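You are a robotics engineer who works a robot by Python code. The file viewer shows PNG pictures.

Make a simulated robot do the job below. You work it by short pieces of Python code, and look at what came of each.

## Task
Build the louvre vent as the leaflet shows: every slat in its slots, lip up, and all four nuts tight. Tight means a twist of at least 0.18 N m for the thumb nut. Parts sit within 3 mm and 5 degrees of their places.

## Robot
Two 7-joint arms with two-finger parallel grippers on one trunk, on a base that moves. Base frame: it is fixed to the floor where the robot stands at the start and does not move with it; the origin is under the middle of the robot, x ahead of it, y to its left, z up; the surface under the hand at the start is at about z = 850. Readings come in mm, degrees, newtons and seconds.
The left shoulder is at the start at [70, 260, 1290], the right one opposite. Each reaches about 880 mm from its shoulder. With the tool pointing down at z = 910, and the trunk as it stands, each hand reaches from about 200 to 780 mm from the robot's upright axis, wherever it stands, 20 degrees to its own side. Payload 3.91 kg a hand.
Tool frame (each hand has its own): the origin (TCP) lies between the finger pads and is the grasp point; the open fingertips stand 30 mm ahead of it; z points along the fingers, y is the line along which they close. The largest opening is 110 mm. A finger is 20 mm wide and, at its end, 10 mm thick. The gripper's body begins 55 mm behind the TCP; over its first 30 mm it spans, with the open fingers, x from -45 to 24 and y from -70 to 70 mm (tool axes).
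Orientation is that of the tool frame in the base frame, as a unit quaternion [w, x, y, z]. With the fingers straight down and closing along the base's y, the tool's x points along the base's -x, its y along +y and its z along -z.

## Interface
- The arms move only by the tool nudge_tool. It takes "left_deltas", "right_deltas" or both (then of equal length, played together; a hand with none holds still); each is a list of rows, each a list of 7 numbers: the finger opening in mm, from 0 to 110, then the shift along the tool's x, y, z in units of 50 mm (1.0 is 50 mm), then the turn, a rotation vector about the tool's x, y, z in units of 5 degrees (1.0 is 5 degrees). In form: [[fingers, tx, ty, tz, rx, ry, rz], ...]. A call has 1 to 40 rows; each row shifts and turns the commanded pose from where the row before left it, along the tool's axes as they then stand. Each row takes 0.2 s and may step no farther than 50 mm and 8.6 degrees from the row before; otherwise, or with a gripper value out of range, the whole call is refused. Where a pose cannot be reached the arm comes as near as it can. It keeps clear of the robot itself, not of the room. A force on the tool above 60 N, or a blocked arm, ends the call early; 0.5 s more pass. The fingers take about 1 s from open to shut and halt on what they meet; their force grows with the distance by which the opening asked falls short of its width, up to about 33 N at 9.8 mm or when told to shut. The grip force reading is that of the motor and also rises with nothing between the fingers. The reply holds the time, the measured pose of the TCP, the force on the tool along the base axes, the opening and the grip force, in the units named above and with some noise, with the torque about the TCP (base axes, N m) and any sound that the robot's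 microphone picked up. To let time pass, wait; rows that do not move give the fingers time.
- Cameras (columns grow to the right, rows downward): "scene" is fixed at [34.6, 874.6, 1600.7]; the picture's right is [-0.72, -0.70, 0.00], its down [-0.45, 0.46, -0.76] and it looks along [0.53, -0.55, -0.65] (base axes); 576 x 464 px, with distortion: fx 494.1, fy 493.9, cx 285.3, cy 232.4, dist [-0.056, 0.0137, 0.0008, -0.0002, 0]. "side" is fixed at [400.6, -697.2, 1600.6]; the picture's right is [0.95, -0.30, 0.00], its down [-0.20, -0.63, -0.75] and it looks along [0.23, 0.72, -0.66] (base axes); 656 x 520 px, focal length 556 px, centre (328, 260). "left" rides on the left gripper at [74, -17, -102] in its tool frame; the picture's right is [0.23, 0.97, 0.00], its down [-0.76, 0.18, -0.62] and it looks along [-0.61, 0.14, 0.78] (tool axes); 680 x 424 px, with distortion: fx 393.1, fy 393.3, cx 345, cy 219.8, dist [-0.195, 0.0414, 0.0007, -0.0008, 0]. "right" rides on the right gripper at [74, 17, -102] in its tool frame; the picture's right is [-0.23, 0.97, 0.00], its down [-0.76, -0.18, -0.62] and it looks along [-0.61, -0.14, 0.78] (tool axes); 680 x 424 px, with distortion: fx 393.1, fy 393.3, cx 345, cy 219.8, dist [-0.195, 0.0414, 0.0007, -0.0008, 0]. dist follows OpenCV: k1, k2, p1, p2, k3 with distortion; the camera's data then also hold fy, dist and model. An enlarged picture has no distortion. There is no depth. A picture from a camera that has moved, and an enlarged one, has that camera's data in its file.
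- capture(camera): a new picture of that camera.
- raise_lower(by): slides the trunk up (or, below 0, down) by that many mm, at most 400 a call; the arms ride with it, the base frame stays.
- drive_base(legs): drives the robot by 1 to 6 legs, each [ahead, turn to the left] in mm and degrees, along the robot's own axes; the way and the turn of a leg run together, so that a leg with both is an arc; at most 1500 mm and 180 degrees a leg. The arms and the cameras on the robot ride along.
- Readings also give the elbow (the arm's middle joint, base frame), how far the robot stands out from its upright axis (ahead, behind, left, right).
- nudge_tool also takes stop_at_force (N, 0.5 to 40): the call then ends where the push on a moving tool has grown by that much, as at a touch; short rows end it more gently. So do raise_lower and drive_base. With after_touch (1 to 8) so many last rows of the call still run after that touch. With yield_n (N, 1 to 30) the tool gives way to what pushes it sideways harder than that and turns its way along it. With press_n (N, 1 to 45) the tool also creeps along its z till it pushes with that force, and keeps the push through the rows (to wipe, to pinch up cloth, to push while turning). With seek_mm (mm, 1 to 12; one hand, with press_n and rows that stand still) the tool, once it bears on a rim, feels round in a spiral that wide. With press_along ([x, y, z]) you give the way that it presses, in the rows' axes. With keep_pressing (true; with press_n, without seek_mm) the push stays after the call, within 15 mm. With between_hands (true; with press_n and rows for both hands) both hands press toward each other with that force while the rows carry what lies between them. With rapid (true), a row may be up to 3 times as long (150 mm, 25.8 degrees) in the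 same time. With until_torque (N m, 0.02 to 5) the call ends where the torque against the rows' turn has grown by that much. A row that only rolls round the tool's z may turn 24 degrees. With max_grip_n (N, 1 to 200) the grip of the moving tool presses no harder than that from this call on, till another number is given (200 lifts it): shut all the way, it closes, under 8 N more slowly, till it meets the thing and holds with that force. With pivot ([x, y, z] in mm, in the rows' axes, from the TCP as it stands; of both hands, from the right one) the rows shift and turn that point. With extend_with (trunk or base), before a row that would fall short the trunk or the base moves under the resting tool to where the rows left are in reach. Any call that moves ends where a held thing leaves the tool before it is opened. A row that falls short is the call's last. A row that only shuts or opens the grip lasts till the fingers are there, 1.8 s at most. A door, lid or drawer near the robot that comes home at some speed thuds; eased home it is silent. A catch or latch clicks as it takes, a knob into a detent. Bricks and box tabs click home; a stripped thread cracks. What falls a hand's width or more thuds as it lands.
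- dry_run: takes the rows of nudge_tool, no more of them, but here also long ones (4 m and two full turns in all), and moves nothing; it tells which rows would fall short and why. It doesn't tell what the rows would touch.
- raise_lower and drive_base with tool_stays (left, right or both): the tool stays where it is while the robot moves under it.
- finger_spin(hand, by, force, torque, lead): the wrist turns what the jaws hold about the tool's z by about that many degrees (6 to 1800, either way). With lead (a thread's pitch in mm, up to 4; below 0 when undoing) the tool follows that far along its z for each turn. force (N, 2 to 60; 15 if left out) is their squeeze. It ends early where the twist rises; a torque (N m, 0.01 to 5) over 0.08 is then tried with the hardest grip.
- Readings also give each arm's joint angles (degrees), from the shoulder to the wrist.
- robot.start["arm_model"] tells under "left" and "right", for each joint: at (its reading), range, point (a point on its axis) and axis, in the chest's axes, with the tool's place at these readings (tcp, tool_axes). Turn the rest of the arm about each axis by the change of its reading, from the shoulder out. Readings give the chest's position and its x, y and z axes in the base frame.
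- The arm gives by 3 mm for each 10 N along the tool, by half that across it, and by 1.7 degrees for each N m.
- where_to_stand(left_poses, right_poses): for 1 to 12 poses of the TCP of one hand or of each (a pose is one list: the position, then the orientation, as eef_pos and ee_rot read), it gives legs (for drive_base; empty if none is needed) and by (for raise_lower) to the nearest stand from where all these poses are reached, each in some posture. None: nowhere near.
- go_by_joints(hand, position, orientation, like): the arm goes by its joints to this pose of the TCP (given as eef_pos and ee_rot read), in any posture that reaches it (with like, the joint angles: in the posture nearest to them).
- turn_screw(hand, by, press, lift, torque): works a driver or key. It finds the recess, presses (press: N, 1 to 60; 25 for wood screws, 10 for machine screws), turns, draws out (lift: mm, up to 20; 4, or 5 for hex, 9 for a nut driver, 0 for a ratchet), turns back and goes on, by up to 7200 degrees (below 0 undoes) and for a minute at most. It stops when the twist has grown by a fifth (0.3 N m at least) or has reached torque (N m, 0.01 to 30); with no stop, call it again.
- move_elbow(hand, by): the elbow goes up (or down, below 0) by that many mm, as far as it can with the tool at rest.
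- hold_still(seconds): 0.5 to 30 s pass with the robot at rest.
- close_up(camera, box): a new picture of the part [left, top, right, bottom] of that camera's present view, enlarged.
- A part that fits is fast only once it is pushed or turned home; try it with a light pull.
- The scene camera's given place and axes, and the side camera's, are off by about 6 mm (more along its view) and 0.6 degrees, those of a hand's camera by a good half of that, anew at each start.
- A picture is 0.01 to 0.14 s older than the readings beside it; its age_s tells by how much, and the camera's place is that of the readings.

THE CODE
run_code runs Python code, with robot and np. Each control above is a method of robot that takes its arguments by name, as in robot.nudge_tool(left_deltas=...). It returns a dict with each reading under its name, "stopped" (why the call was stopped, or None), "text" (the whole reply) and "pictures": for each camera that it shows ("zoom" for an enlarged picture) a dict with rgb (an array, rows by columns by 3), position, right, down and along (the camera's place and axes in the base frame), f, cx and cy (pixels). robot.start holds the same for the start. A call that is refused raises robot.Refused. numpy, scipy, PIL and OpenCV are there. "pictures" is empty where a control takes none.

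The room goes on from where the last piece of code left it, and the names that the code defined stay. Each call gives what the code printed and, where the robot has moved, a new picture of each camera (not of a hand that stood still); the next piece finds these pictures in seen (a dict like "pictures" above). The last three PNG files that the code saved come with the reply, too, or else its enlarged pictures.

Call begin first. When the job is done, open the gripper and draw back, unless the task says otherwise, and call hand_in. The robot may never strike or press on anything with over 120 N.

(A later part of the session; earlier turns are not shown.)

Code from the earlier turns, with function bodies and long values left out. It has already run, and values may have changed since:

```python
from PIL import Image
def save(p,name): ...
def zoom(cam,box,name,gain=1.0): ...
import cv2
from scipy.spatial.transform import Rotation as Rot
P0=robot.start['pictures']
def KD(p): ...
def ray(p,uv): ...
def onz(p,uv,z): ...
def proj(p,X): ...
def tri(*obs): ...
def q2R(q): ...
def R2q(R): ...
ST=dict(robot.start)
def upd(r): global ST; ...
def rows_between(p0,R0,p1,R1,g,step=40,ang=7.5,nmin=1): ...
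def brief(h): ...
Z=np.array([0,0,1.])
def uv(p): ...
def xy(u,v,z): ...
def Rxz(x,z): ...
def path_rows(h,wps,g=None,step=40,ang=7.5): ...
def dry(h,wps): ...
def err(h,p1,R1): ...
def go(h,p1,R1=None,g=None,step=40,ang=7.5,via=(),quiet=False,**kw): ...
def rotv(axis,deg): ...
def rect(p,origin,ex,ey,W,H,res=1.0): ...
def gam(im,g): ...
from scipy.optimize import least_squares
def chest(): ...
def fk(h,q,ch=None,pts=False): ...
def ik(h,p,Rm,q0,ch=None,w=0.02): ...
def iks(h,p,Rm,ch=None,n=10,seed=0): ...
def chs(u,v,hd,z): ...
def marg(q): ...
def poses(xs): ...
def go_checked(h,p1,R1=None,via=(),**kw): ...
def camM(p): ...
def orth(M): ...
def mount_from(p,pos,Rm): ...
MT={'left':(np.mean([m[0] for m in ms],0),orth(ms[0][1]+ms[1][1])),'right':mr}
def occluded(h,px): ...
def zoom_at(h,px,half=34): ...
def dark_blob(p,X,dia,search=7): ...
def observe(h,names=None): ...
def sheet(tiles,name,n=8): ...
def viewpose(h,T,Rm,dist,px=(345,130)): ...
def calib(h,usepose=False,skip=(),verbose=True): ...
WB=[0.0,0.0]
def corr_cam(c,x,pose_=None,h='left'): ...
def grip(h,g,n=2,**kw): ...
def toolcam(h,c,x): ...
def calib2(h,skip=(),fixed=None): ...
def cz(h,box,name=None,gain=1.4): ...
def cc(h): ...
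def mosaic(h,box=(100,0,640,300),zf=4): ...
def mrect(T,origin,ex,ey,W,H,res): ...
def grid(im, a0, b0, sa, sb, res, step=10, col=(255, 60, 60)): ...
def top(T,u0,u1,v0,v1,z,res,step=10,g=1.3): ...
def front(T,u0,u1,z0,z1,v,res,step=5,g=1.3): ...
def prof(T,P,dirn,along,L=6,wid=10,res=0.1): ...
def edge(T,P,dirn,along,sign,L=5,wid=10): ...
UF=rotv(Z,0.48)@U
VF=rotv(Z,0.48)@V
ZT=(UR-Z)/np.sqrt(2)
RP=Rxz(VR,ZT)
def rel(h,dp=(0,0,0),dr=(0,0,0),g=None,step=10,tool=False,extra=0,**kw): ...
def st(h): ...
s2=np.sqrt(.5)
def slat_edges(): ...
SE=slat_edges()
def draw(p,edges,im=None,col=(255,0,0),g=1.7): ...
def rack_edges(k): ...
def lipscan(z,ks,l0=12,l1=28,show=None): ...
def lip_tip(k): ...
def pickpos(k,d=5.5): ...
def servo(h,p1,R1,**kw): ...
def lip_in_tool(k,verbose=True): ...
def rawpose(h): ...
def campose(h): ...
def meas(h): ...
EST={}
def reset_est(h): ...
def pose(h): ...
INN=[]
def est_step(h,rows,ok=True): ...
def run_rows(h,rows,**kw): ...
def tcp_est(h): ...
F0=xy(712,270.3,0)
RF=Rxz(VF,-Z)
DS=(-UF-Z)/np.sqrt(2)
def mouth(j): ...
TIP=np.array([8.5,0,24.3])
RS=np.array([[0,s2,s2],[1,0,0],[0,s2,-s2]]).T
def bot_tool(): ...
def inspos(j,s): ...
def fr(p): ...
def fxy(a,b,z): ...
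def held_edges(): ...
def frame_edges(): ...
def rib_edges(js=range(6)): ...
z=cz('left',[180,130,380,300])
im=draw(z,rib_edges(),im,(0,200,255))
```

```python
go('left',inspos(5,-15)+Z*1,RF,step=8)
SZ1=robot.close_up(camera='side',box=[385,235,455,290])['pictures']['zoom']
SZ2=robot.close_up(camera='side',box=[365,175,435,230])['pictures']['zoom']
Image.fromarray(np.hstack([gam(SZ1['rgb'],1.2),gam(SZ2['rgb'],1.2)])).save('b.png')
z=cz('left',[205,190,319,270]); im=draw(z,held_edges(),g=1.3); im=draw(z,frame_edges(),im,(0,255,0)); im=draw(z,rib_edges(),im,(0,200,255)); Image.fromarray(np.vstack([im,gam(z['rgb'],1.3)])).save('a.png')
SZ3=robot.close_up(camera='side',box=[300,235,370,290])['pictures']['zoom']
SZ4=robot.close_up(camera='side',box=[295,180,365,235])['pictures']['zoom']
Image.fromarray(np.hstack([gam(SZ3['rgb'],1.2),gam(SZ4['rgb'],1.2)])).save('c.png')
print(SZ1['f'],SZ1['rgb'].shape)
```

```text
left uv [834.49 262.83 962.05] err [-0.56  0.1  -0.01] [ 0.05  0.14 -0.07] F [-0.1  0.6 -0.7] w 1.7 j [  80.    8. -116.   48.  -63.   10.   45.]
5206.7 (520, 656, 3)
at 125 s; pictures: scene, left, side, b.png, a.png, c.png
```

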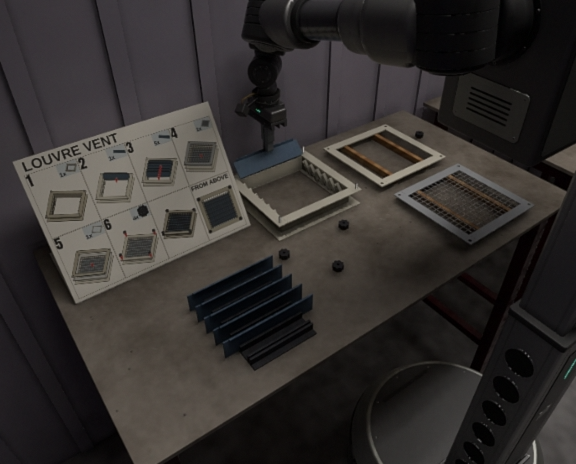

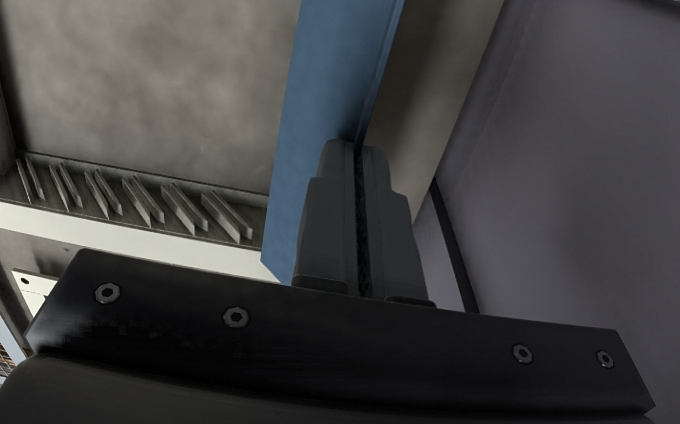

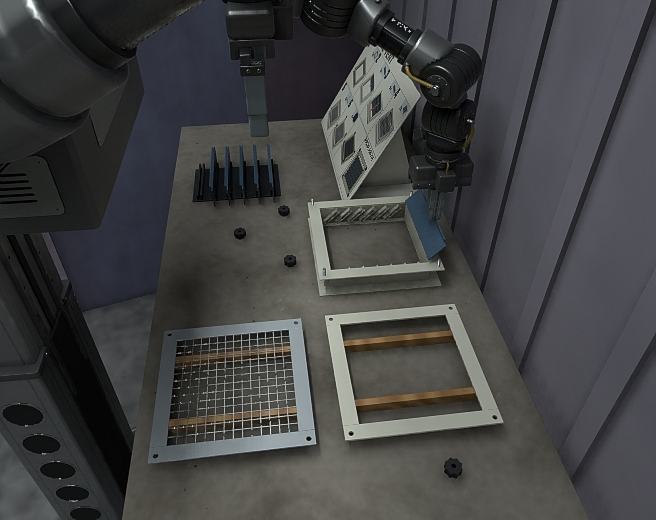

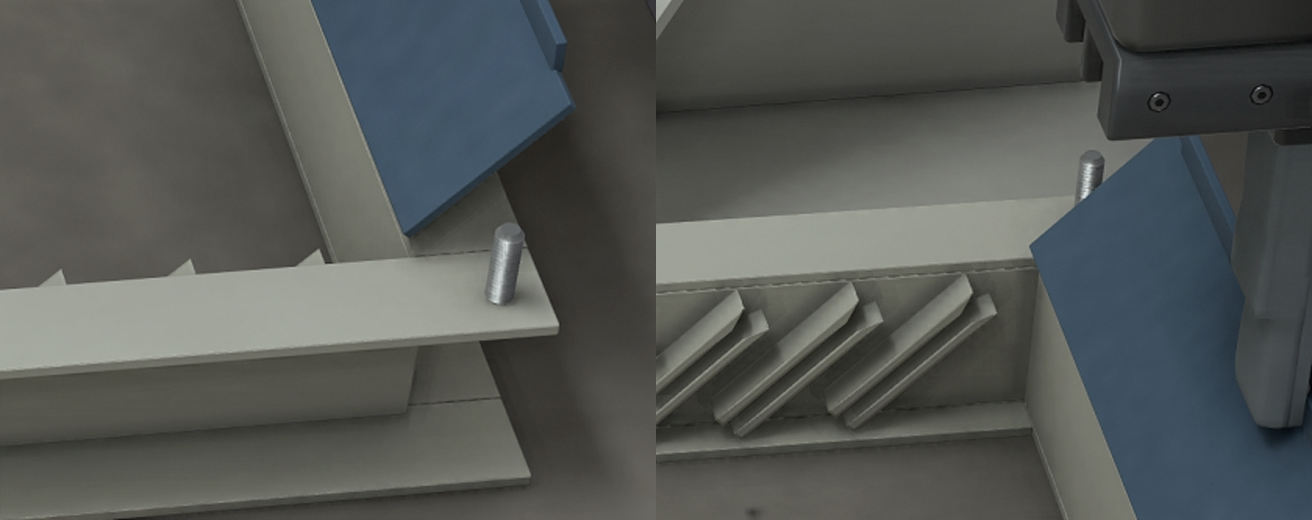

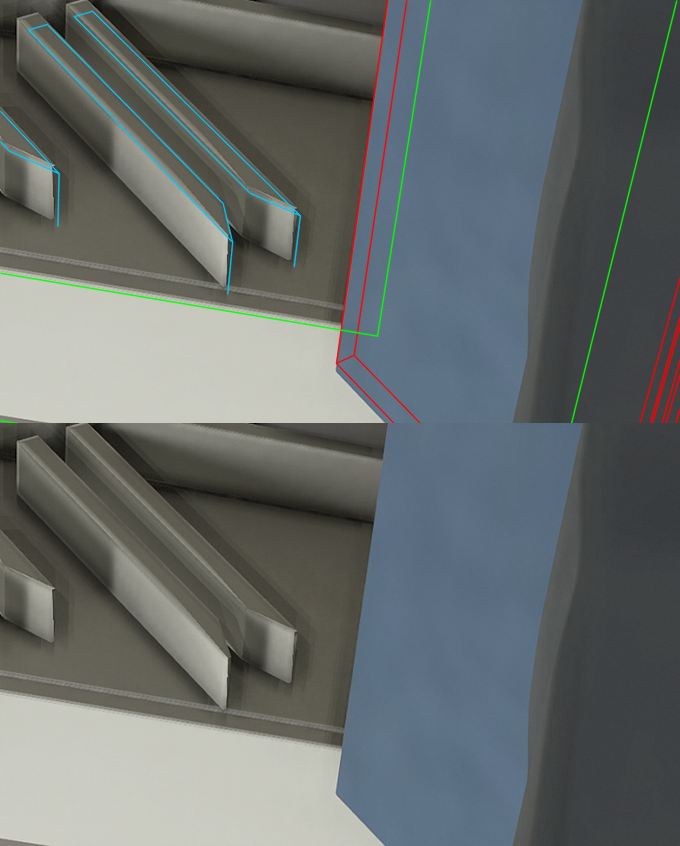

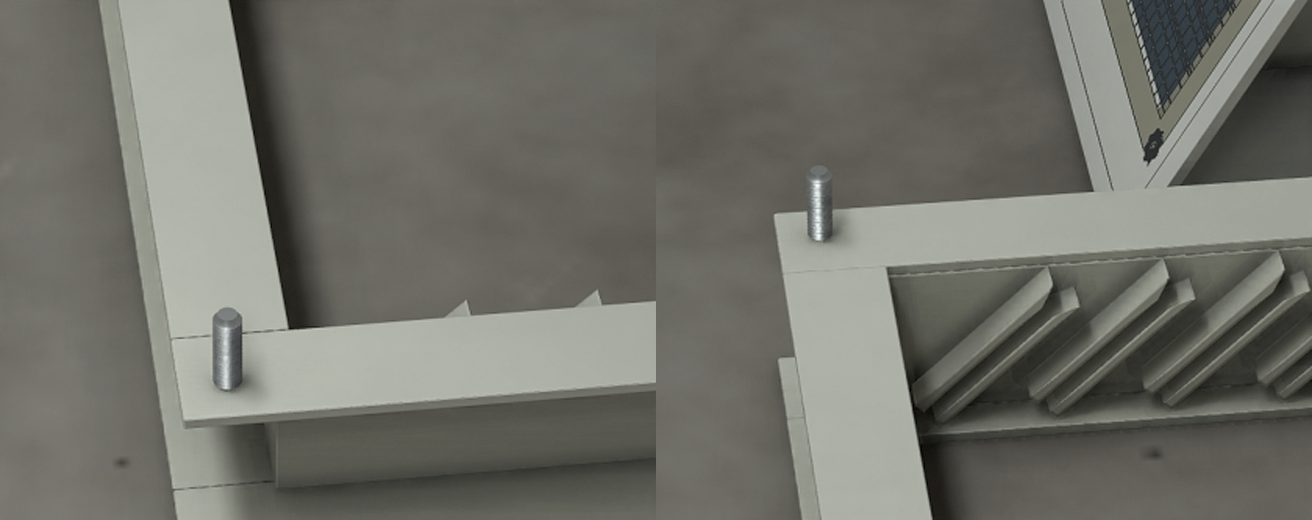

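```python
SOB=[(SZ1,(119,-124),(559,325)),(SZ1,(95,-100),(416,257)),(SZ3,(-119,-124),(183,420)),(SZ3,(-95,-100),(289,329)),(SZ4,(-119,124),(118,214)),(SZ4,(-95,100),(231,267)),(SZ2,(95,100),(379,258))]
def f(x):
    r=[]
    for c,ab,px in SOB: r+=list((proj(corr_cam(c,x),fxy(*ab,894))[0]-px)/1.0)
    return np.r_[r,x[:3]/6,x[3:]/0.6]
s=least_squares(f,np.zeros(6)); XS=s.x; print(XS,s.fun)
def sz(box,name=None,gain=1.2):
    z=robot.close_up(camera='side',box=[float(b) for b in box])['pictures']['zoom']
    if name: Image.fromarray(gam(z['rgb'],gain)).save(name)
    return corr_cam(z,XS)
s1,s2_=corr_cam(SZ1,XS),corr_cam(SZ2,XS)
# hand camera: register by flange edge and rib tips
print('flange inner edge b',[(a,round(-100+edge([z],fxy(a,-100,894),VF,UF,-1,L=2.5,wid=6),2)) for a in (60,70,80)])
tip=onz(z,(228,233),891.3); print('upper rib tip',fr(tip),'model',fr(mouth(5)+(Z-UF)*s2*4.5))
tip=onz(z,(297,208),884.9); print('lower rib tip',fr(tip),'model',fr(mouth(5)-(Z-UF)*s2*4.5))
zz=dict(z); zz['position']=z['position']-VF*0.8+UF*0.3
X,res=tri((zz,(337,371)),(s1,(403,231))); print('corner',fr(X),res)
p,Rm=pose('left'); print('model corner',fr(p+Rm@(TIP+RS@np.array([4.1,-98.75,-48.5]))),'other',fr(p+Rm@(TIP+RS@np.array([4.1,98.75,-48.5]))))
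o,d=ray(s2_,(374,246)); t=(fr(X)[1]+197.5-fr(o)[1])/(d@VF); print('other corner',fr(o+t*d))
o,d=ray(s1,(569,101)); t=(fr(X)[1]-fr(o)[1])/(d@VF); print('top corner',fr(o+t*d),fr(o+t*d)-fr(X))
```

```text
[-1.73 -0.05  4.45  0.23  0.   -0.12] [ 0.47  0.17 -2.91 -0.5   1.18 -0.33  0.69  0.37 -1.44  0.15 -1.15 -0.    3.18  0.19 -0.29 -0.01  0.74  0.38  0.01 -0.2 ]
flange inner edge b [(60, np.float64(-99.3)), (70, np.float64(-99.3)), (80, np.float64(-99.3))]
upper rib tip [ 76.98 -90.77 891.3 ] model [ 77.52   0.   891.28]
lower rib tip [ 83.47 -91.   884.9 ] model [ 83.88  -0.   884.92]
corner [  91.93 -100.05  901.31] [0.05, 0.05]
model corner [ 91.29 -98.81 900.52] other [ 91.05  98.69 900.44]
other corner [ 91.96  97.45 899.51]
top corner [ 122.21 -100.05  932.77] [30.28  0.   31.46]
at 125 s; pictures: none, as the robot has not moved
```

```python
CZ1=robot.close_up(camera='scene',box=[225,130,321,207])['pictures']['zoom']
CZ2=robot.close_up(camera='scene',box=[270,165,366,242])['pictures']['zoom']
big=lambda im,k=2: cv2.resize(im,None,fx=k,fy=k,interpolation=cv2.INTER_CUBIC)
Image.fromarray(big(gam(CZ1['rgb'],1.6))).save('a.png');Image.fromarray(big(gam(CZ2['rgb'],1.6))).save('b.png')
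```

```text
at 125 s; pictures: a.png, b.png
```

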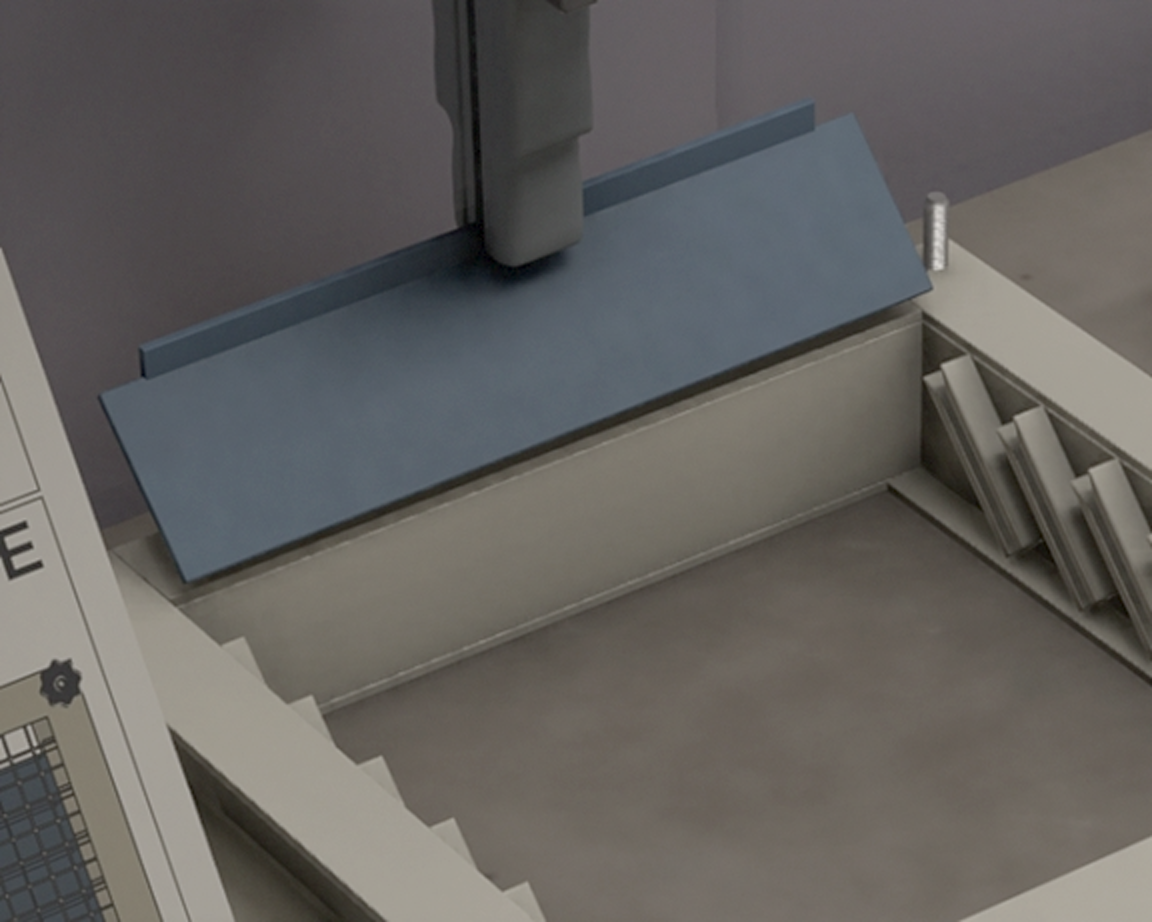

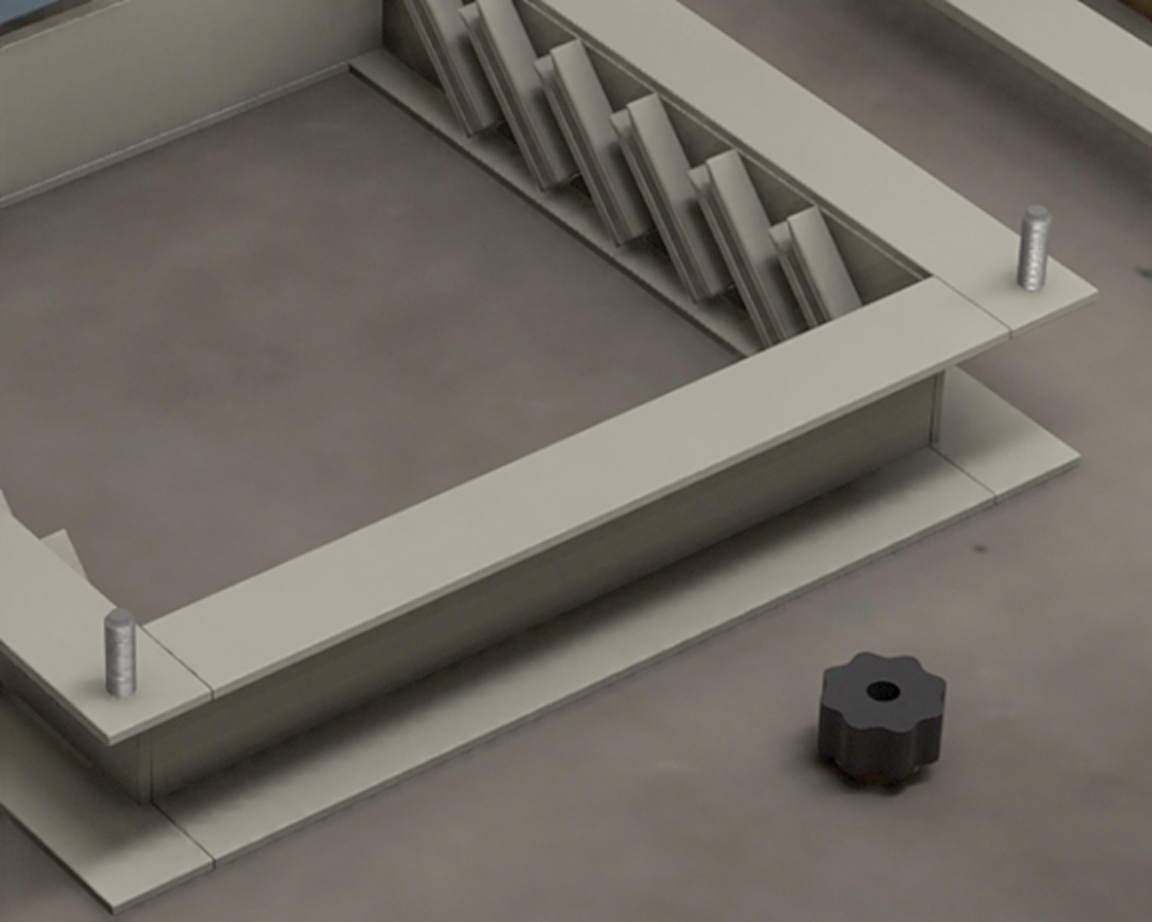

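```python
hf=lambda x,y:((x+.5)/2-.5,(y+.5)/2-.5)
COB=[(CZ1,(95,100),hf(175,603)),(CZ1,(95,-100),hf(921,307)),(CZ2,(-95,-100),hf(934,276)),(CZ2,(-119,-124),hf(1098,292)),(CZ2,(-119,124),hf(107,738)),(CZ2,(-95,100),hf(142,627))]
def f(x):
    r=[]
    for c,ab,px in COB: r+=list((proj(corr_cam(c,x),fxy(*ab,894))[0]-px)/0.6)
    return np.r_[r,x[:3]/6,x[3:]/0.6]
s=least_squares(f,np.zeros(6)); XSC=s.x; print(XSC,s.fun)
def scz(box,name=None,gain=1.6):
    z=robot.close_up(camera='scene',box=[float(b) for b in box])['pictures']['zoom']
    if name: Image.fromarray(gam(z['rgb'],gain)).save(name)
    return corr_cam(z,XSC)
c1=corr_cam(CZ1,XSC)
X1,r1=tri((c1,hf(932,287)),(s1,(403,231)),(zz,(337,371)));X2,r2=tri((c1,hf(187,579)),(s2_,(374,246)))
print(fr(X1),r1,fr(X2),r2,np.linalg.norm(X1-X2))
X3,r3=tri((c1,hf(852,114)),(s1,(569,101)));print(fr(X3),r3)
X1b,_=tri((c1,hf(932,287)),(s1,(403,231)));print(fr(X1b))
```

```text
[ 0.47 -2.02  4.74  0.27 -0.62  0.54] [-1.95 -1.85  2.72  1.88 -1.32 -0.07 -0.81 -1.48  1.99  0.46 -0.59  1.05  0.08 -0.34  0.79  0.46 -1.03  0.89]
[ 91.98 -99.95 901.31] [0.11, 0.07, 0.11] [ 92.15  97.48 899.77] [0.32, 0.32] 197.4358796114784
[122.42 -99.42 932.14] [0.09, 0.09]
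[ 92.06 -99.91 901.23]
at 125 s; pictures: none, as the robot has not moved
```

```python
Z_ref=z; POSE_ref=pose('left')
rel('left',-0.6*UF+0.75*VF,0.46*UF); st('left')
rel('left',DS*12,step=3,stop_at_force=3); st('left')
cz('left',[205,190,319,270],'a.png',1.3)
rel('left',DS*12,step=3,stop_at_force=3); st('left')
cz('left',[205,190,319,270],'b.png',1.3)
sz([365,180,455,280],'c.png');
```

```text
left uv [834.17 263.48 961.97] Fuv [ 0.16 -0.28 -1.5 ] M [ 0.03 -0.05  0.02] w 1.7 gf 32.6 stop None
left uv [825.74 263.36 953.58] Fuv [ 0.23 -0.16  0.2 ] M [ 0.04 -0.03 -0.01] w 1.7 gf 33.0 stop None
left uv [817.42 263.11 945.02] Fuv [ 0.87  0.78 -1.2 ] M [-0.   -0.08 -0.03] w 1.6 gf 32.9 stop None
at 128 s; pictures: scene, left, side, a.png, b.png, c.png
```

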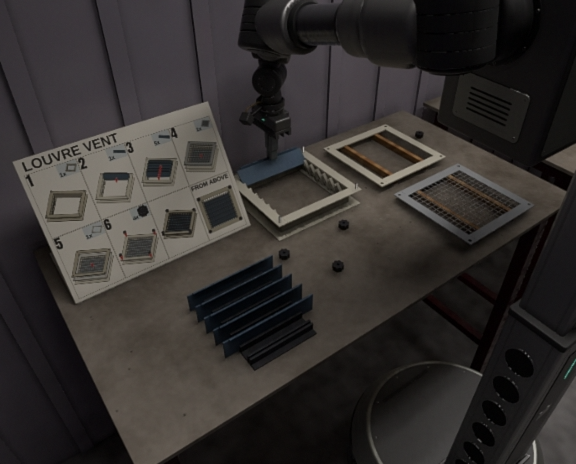

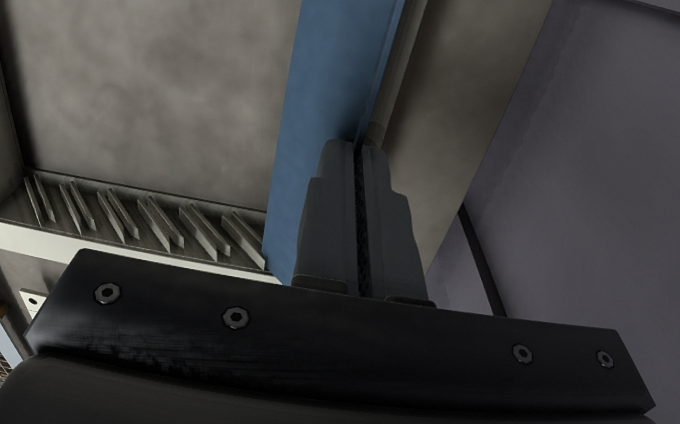

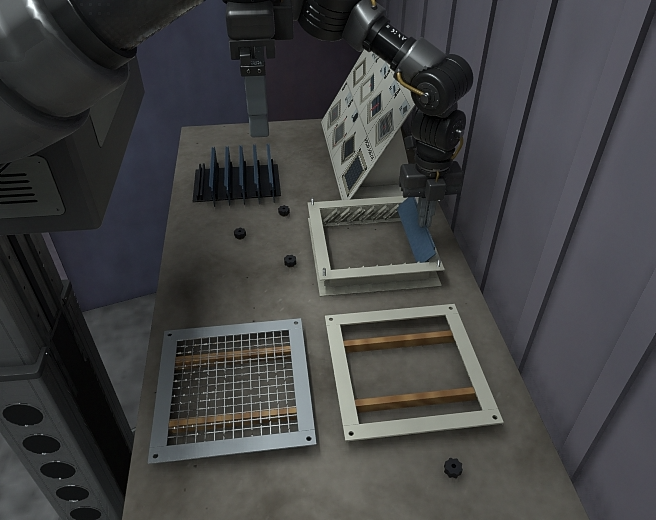

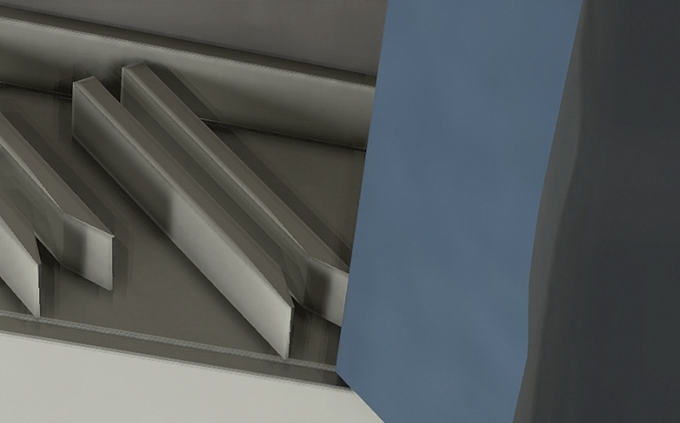

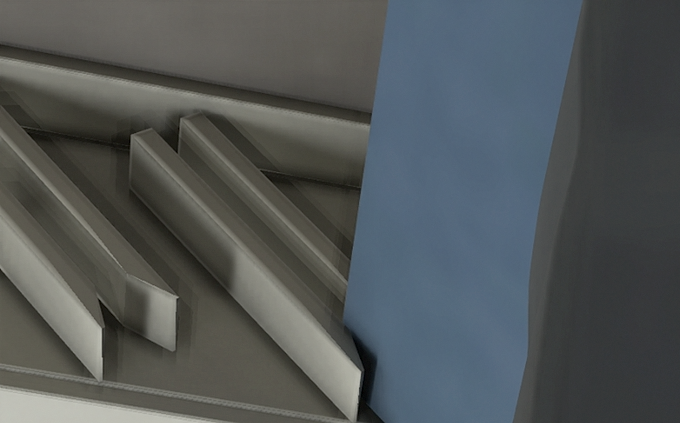

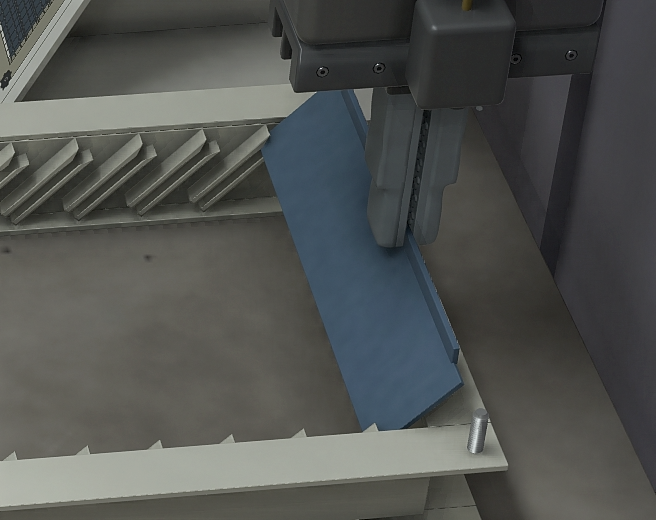

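```python
rel('left',DS*27,step=3,stop_at_force=4); st('left')
sz([365,180,455,280],'a.png');
grip('left',7,n=2); grip('left',18,n=2); r=upd(robot.hold_still(seconds=0.8)); st('left'); print([l for l in r['text'].split('\n') if 'sound' in l.lower()])
sz([365,180,455,280],'b.png');
rel('left',Z*50-UF*10,step=15); st('left')
cz('left',[200,100,420,290],'c.png',1.3);
```

```text
left uv [798.35 263.04 926.08] Fuv [ 1.02 -0.01 -0.8 ] M [0. 0. 0.] w 1.6 gf 32.6 stop None
left uv [798.35 263.04 926.08] Fuv [-0.31  0.04  0.6 ] M [-0.02  0.02 -0.02] w 18.2 gf 0.1 stop None
[]
left uv [788.14 263.29 976.08] Fuv [ 1.   -0.93 -0.2 ] M [-0.02  0.01  0.01] w 18.2 gf 0.1 stop None
at 135 s; pictures: scene, left, side, a.png, b.png, c.png
```

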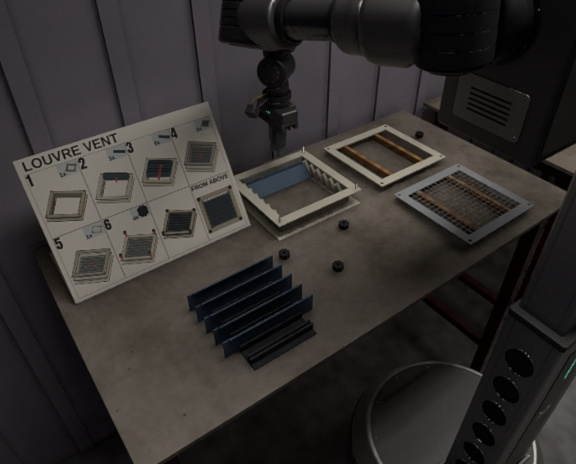

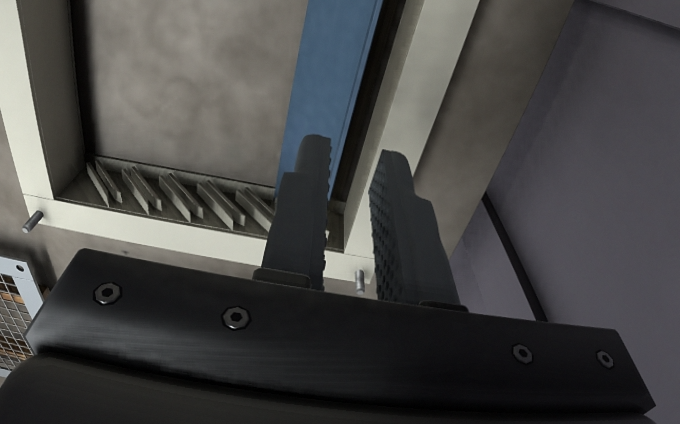

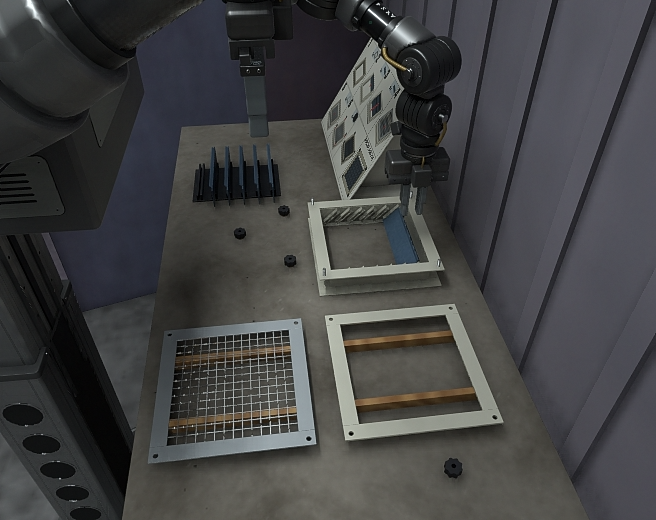

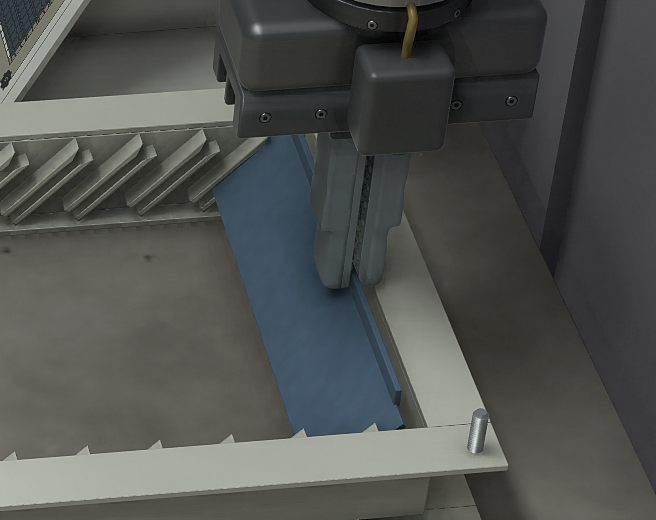

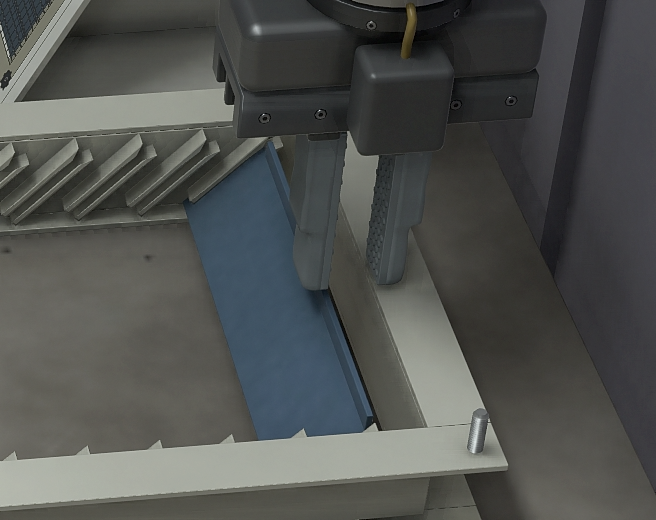

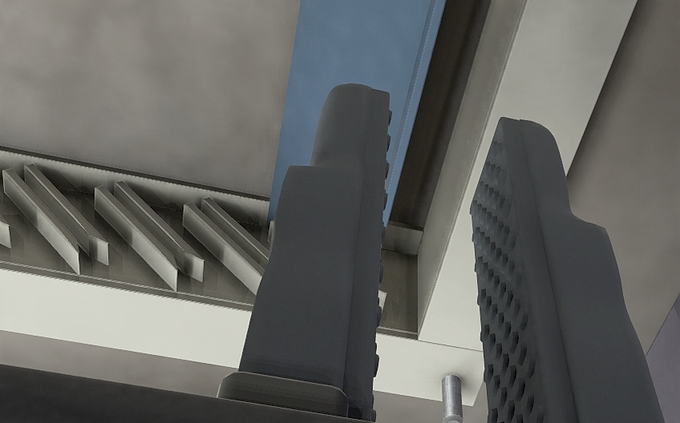

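```python
def to_rack(k):
    via=[(xy(620,290,1000),RF),(xy(480,490,1010),RF),(pickpos(k)+Z*60-ZT*20,RP)]
    r=go_checked('left',pickpos(k)-ZT*14,RP,via=via,g=14,step=30,ang=6)
    assert r is not None and not r['stopped']
def pick(k):
    t=lip_in_tool(k); assert abs(t[1])<4
    rel('left',[t[0]-8.5,t[1],t[2]-24.5-6],tool=True,dr=np.degrees(Rot.from_matrix(pose('left')[1].T@RP).as_rotvec()))
    r=rel('left',ZT*6,step=3,stop_at_force=4); assert not r['stopped']
    t=lip_in_tool(k)
    if abs(t[1])>0.3 or abs(t[2]-24.4)>0.5:
        rel('left',[0,t[1],np.clip(t[2]-24.4,-1,1)],tool=True); t=lip_in_tool(k)
    grip('left',5,n=2); grip('left',0,n=3); st('left')
    assert 1.0<ST['left_gripper_width']<2.4
    r=rel('left',Z*20,step=5,stop_at_force=6); assert not r['stopped']
    rel('left',Z*50,step=15); st('left')
    return t
to_rack(1); t=pick(1)
z3=cz('left',[230,90,450,290],'a.png',1.9)
```

```text
left uv [350.63 549.7  929.54] err [-0.37 -0.8  -0.17] [0.06 0.08 0.15] F [0.5 0.2 1.1] w 13.9 j [ -14.   75. -100.  118.   76.  -16.  -40.]
offs [-0.9  -0.85 -0.8  -0.75] fit [-0.79 -0.51] lip in tool [ 7.24 -1.27 38.24] rot err [ 0.09  0.14 -0.07]
offs [-0.05  0.    0.    0.  ] fit [-0.14  0.05] lip in tool [ 8.43  1.11 24.96] rot err [ 0.07  0.1  -0.08]
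offs [-0.4  -0.4  -0.4  -0.35] fit [-0.28 -0.29] lip in tool [ 8.71 -0.29 24.71] rot err [ 0.05  0.12 -0.08]
left uv [360.05 548.33 919.52] Fuv [ 0.08 -0.39  0.  ] M [ 0.   -0.02 -0.01] w 1.4 gf 33.1 stop None
left uv [359.93 548.75 989.73] Fuv [ 0.2   1.06 -0.7 ] M [ 0.01  0.01 -0.02] w 1.4 gf 33.1 stop None
at 149 s; pictures: scene, left, side, a.png
```

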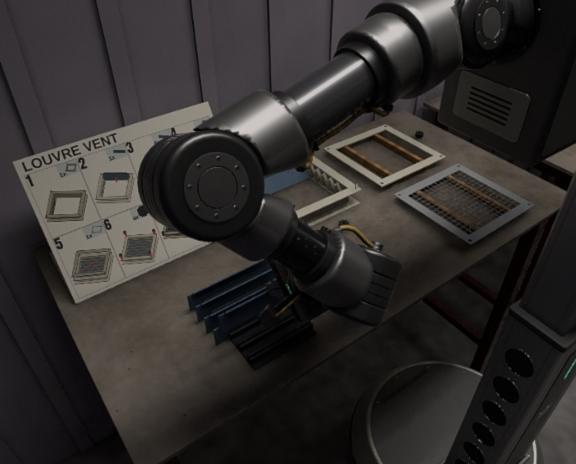

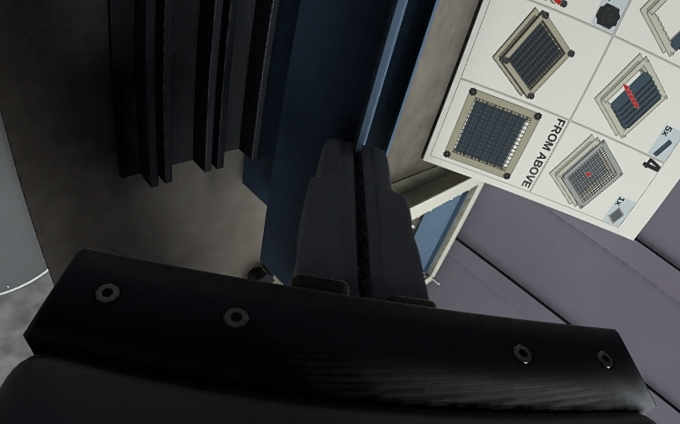

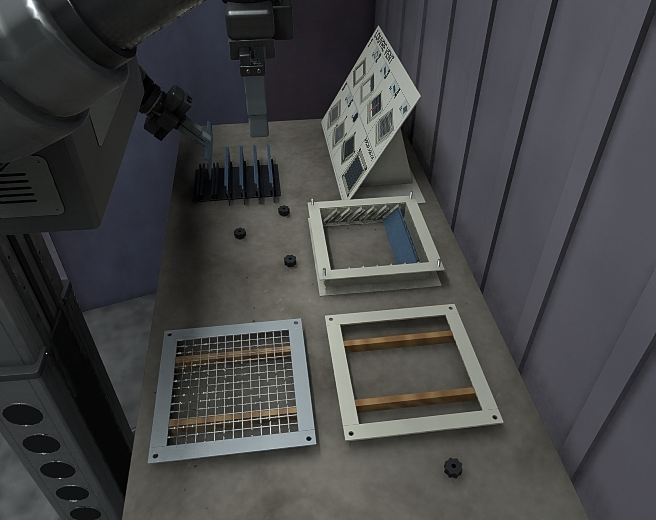

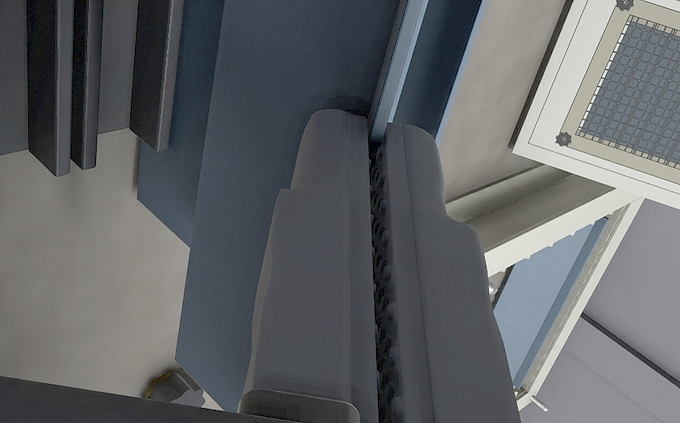

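```python
RSF=RF@RS   # slat axes in the world when inserted
def blue(im):
    f=cv2.GaussianBlur(im.astype(np.float32),(0,0),0.8); return (f[...,2]-f[...,0])/(f.sum(2)+12)
def fit_slat(cams,o0,R0,show=None):
    # cams: list of (cam, edges in slat axes); returns origin, axes
    o,Rm=o0.copy(),R0.copy(); BM=[blue(c['rgb']) for c,e in cams]
    for it,rng in enumerate((2.5,1.2)):
        data=[]
        for ci,(c,edges) in enumerate(cams):
            B=BM[ci];H,W=B.shape; cen=np.array([5.3,0,-26])
            for ea,eb in edges:
                ea=np.array(ea,float);eb=np.array(eb,float)
                n_=int(np.clip(np.linalg.norm(eb-ea)/2,8,40))
                for t in np.linspace(0.06,0.94,n_):
                    m=ea+t*(eb-ea); X=o+Rm@m; q=proj(c,[X,X+Rm@(eb-ea)*0.01,o+Rm@(m+(cen-m)*0.05)]); d=q[1]-q[0]; n=np.array([-d[1],d[0]])/np.linalg.norm(d)
                    inw=np.array([0,0,1.]) if abs(eb[1]-ea[1])>1 else np.array([0,-np.sign(ea[1]),0])
                    if (proj(c,o+Rm@(m+inw))[0]-q[0])@n<0: n=-n
                    sc=c['f']/((X-c['position'])@c['along']); ss=np.arange(-rng*sc-3,rng*sc+3,0.25); pts=q[0]+ss[:,None]*n
                    if pts.min()<1 or pts[:,0].max()>W-2 or pts[:,1].max()>H-2: continue
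                    v=cv2.remap(B,pts[:,0].astype(np.float32)[None],pts[:,1].astype(np.float32)[None],cv2.INTER_LINEAR)[0]
                    if not(v[:6].mean()<0.04 and v[-6:].mean()>0.09): continue
                    G=cv2.GaussianBlur(c['rgb'].astype(np.float32),(0,0),0.7) if 'G' not in c else c['G']; c['G']=G
                    col=cv2.remap(G,pts[:,0].astype(np.float32)[None],pts[:,1].astype(np.float32)[None],cv2.INTER_LINEAR)[0]
                    k0=np.gradient(v).argmax(); g=np.linalg.norm(np.gradient(col,axis=0),axis=1); lo=max(0,k0-6); k=lo+g[lo:k0+7].argmax()
                    data.append((ci,m,pts[k],n,sc))
        def f(x):
            RR=Rot.from_rotvec(np.radians(x[3:])).as_matrix()@R0; oo=o0+x[:3]; r=[]
            for ci in range(len(cams)):
                D=[d for d in data if d[0]==ci]
                if not D: continue
                q=proj(cams[ci][0],oo+np.array([d[1] for d in D])@RR.T)
                r+=list(((q-np.array([d[2] for d in D]))*np.array([d[3] for d in D])).sum(1)/np.array([d[4] for d in D])/0.25)
            return np.r_[r,x[:3]/2,x[3:]/1.0]
        s=least_squares(f,np.zeros(6),loss='soft_l1'); o=o0+s.x[:3]; Rm=Rot.from_rotvec(np.radians(s.x[3:])).as_matrix()@R0
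    print('n',[sum(d[0]==i for d in data) for i in range(len(cams))],'rms',round(float(np.sqrt((s.fun[:-6]**2).mean())*0.25),2),'shift',uv(s.x[:3]),'rot',uv(s.x[3:]))
    if show:
        ims=[]
        for ci,(c,e) in enumerate(cams):
            im=draw(c,o+SE@Rm.T,g=1.4)
            for d in data:
                if d[0]==ci: cv2.circle(im,tuple(np.round(d[2]).astype(int)),1,(255,255,0),-1)
            ims.append(cv2.resize(im,(int(im.shape[1]*420/im.shape[0]),420)))
        Image.fromarray(np.hstack(ims)).save(show)
    return o,Rm
Lh=98.7
def measure_held(show='a.png'):
    upd(robot.hold_still(seconds=0.5))
    p,Rm=pose('left'); o0=p+Rm@TIP; R0=Rm@RS; cen=o0+R0@[5.3,0,-26]
    q=proj(corr_cam(P0['side'],XS),cen)[0]; cs=sz([q[0]-50,q[1]-40,q[0]+50,q[1]+40])
    q=proj(corr_cam(P0['scene'],XSC),cen)[0]; cn=scz([q[0]-48,q[1]-38,q[0]+48,q[1]+38])
    ch=cz('left',[205,215,319,290]); a0=fr(cen)[0]-15
    db=np.nanmedian([edge([ch],fxy(a0+da,-100,894),VF,UF,-1,L=2.5,wid=4) for da in (-22,-17,-12)])
    print('flange db',db)
    cams=[(cs,[((4.1,-Lh,-48.5),(4.1,Lh,-48.5)),((4.1,Lh,-48.5),(4.1,Lh,-4.5)),((6.5,-Lh,-48.5),(6.5,-Lh,-4.5))]),
          (cn,[((6.5,-Lh,-48.5),(6.5,Lh,-48.5)),((4.1,-Lh,-48.5),(4.1,-Lh,-4.5)),((6.5,Lh,-48.5),(6.5,Lh,-4.5))])]
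    if np.isfinite(db):
        ch['position']=ch['position']-VF*db; cams.append((ch,[((4.1,-Lh,-48.5),(4.1,-Lh,-25))]))
    o,Rr=fit_slat(cams,o0,R0,show)
    e=[fr(o+Rr@[5.3,l,-48.5]) for l in (-Lh,Lh)]; print('bottom ends',e,'angle',np.degrees(np.arcsin((Rr@[0,0,1])[2])))
    return o,Rr
def align(j,o,Rr,s=-15):
    p,Rm=pose('left'); l=Rr[:,1]; ax=np.cross(l,VF); dR=Rot.from_rotvec(ax).as_matrix()
    b=p+dR@(o+Rr@[5.3,0,-48.5]-p); d=mouth(j)+DS*s-b
    print('correct',uv(d),uv(np.degrees(ax))); rel('left',d,np.degrees(ax))
    return d
def to_frame(j):
    Rm=rotv(UF,0.4)@RF; p=inspos(j,-16)+VF*0.5-UF*0.4
    r=go_checked('left',p+Z*20,Rm,via=[(xy(490,490,1010),RF),(xy(620,290,1000),RF)],step=24,ang=5); assert r is not None and not r['stopped']
    go('left',p,Rm,step=8)
to_frame(4); o,Rr=measure_held()
```

```text
left uv [808.2  262.84 981.83] err [-0.91  0.44 -0.08] [ 0.1   0.02 -0.1 ] F [ 0.1  0.2 -0.5] w 1.4 j [  82.   13. -112.   61.  -66.    4.   51.]
left uv [807.14 263.7  961.43] err [-0.04 -0.61  0.32] [ 0.01  0.04 -0.06] F [ 0.  -0.1 -1. ] w 1.4 j [  80.   12. -112.   59.  -64.    3.   50.]
flange db -0.2999999999999998
n [44, 45, 11] rms 0.23 shift [-0.14 -1.1  -0.6 ] rot [-0.3  -0.21  0.15]
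bottom ends [array([ 64.93, -98.58, 898.27]), array([ 64.2 ,  98.82, 898.57])] angle 45.24451873511316
at 156 s; pictures: scene, left, side, a.png
```

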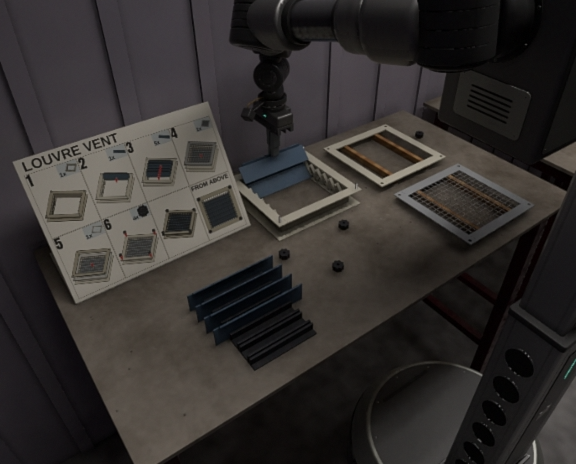

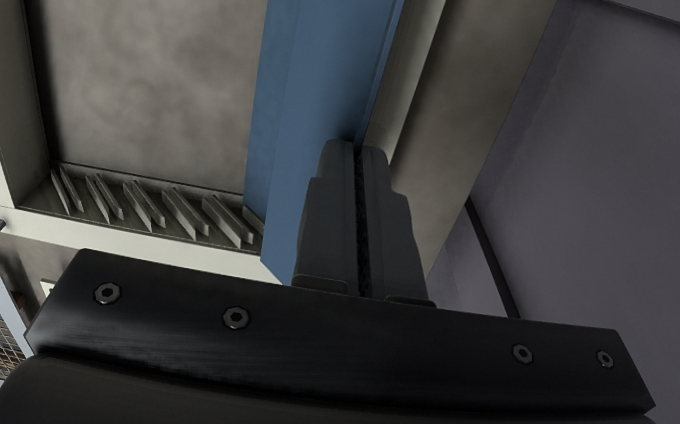

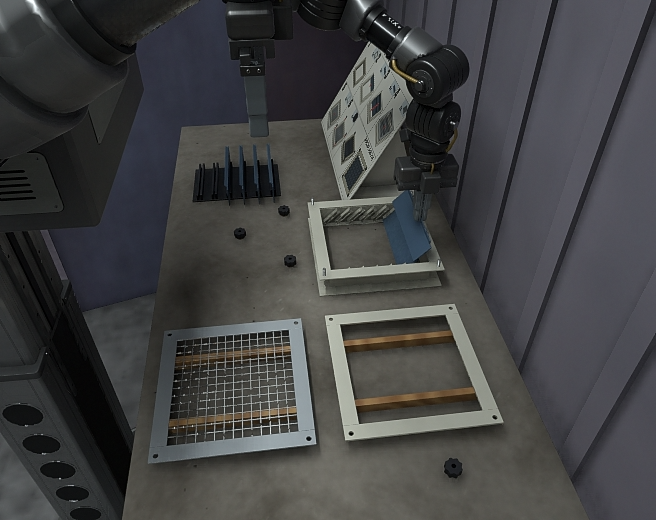

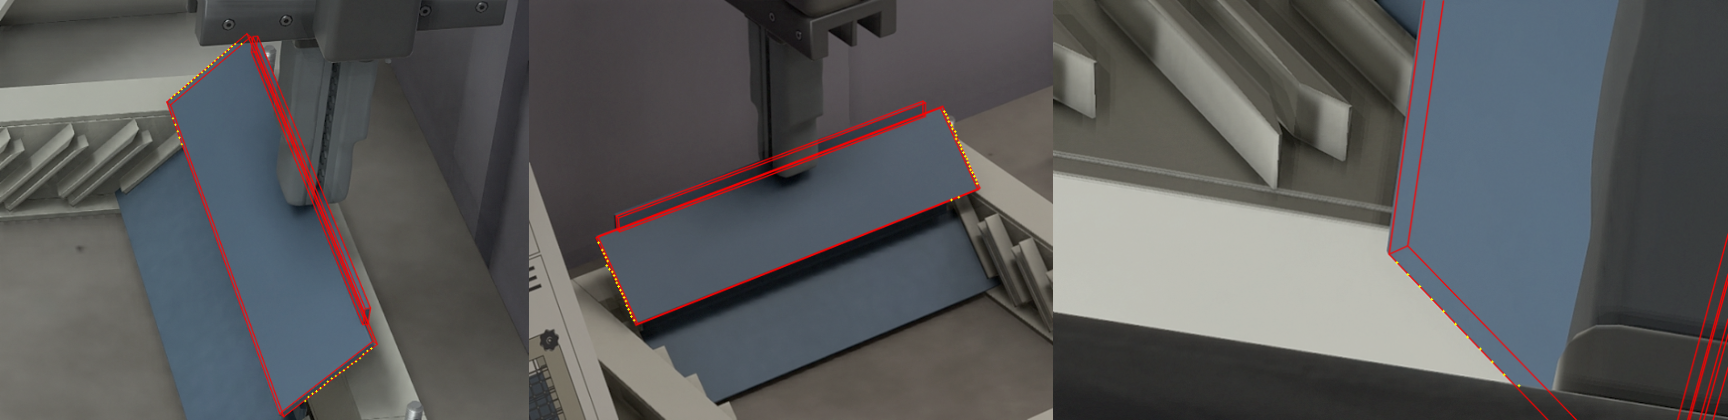

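```python
def insert(j,o,Rr,s_end=42):
    d=align(j,o,Rr,-15)
    r=rel('left',DS*24,step=3,stop_at_force=3); st('left'); assert not r['stopped']
    r=rel('left',DS*(s_end-9),step=3,stop_at_force=4); st('left'); assert not r['stopped']
    grip('left',7,n=2); grip('left',14,n=2); r=upd(robot.hold_still(seconds=0.6))
    rel('left',Z*60,step=15); st('left')
insert(4,o,Rr)
sz([340,180,450,280],'a.png');
```

```text
correct [-0.28 -0.14  0.3 ] [-0.09 -0.   -0.21]
left uv [789.73 263.7  944.43] Fuv [ 0.45 -0.22 -2.1 ] M [ 0.01 -0.04 -0.01] w 1.4 gf 33.8 stop None
left uv [766.18 263.66 920.89] Fuv [-0.51  0.51 -0.8 ] M [-0.01  0.01 -0.02] w 1.4 gf 32.9 stop None
left uv [765.98 263.63 980.92] Fuv [-0.86 -0.27 -0.4 ] M [ 0.01 -0.01  0.  ] w 14.2 gf 0.1 stop None
at 166 s; pictures: scene, left, side, a.png
```

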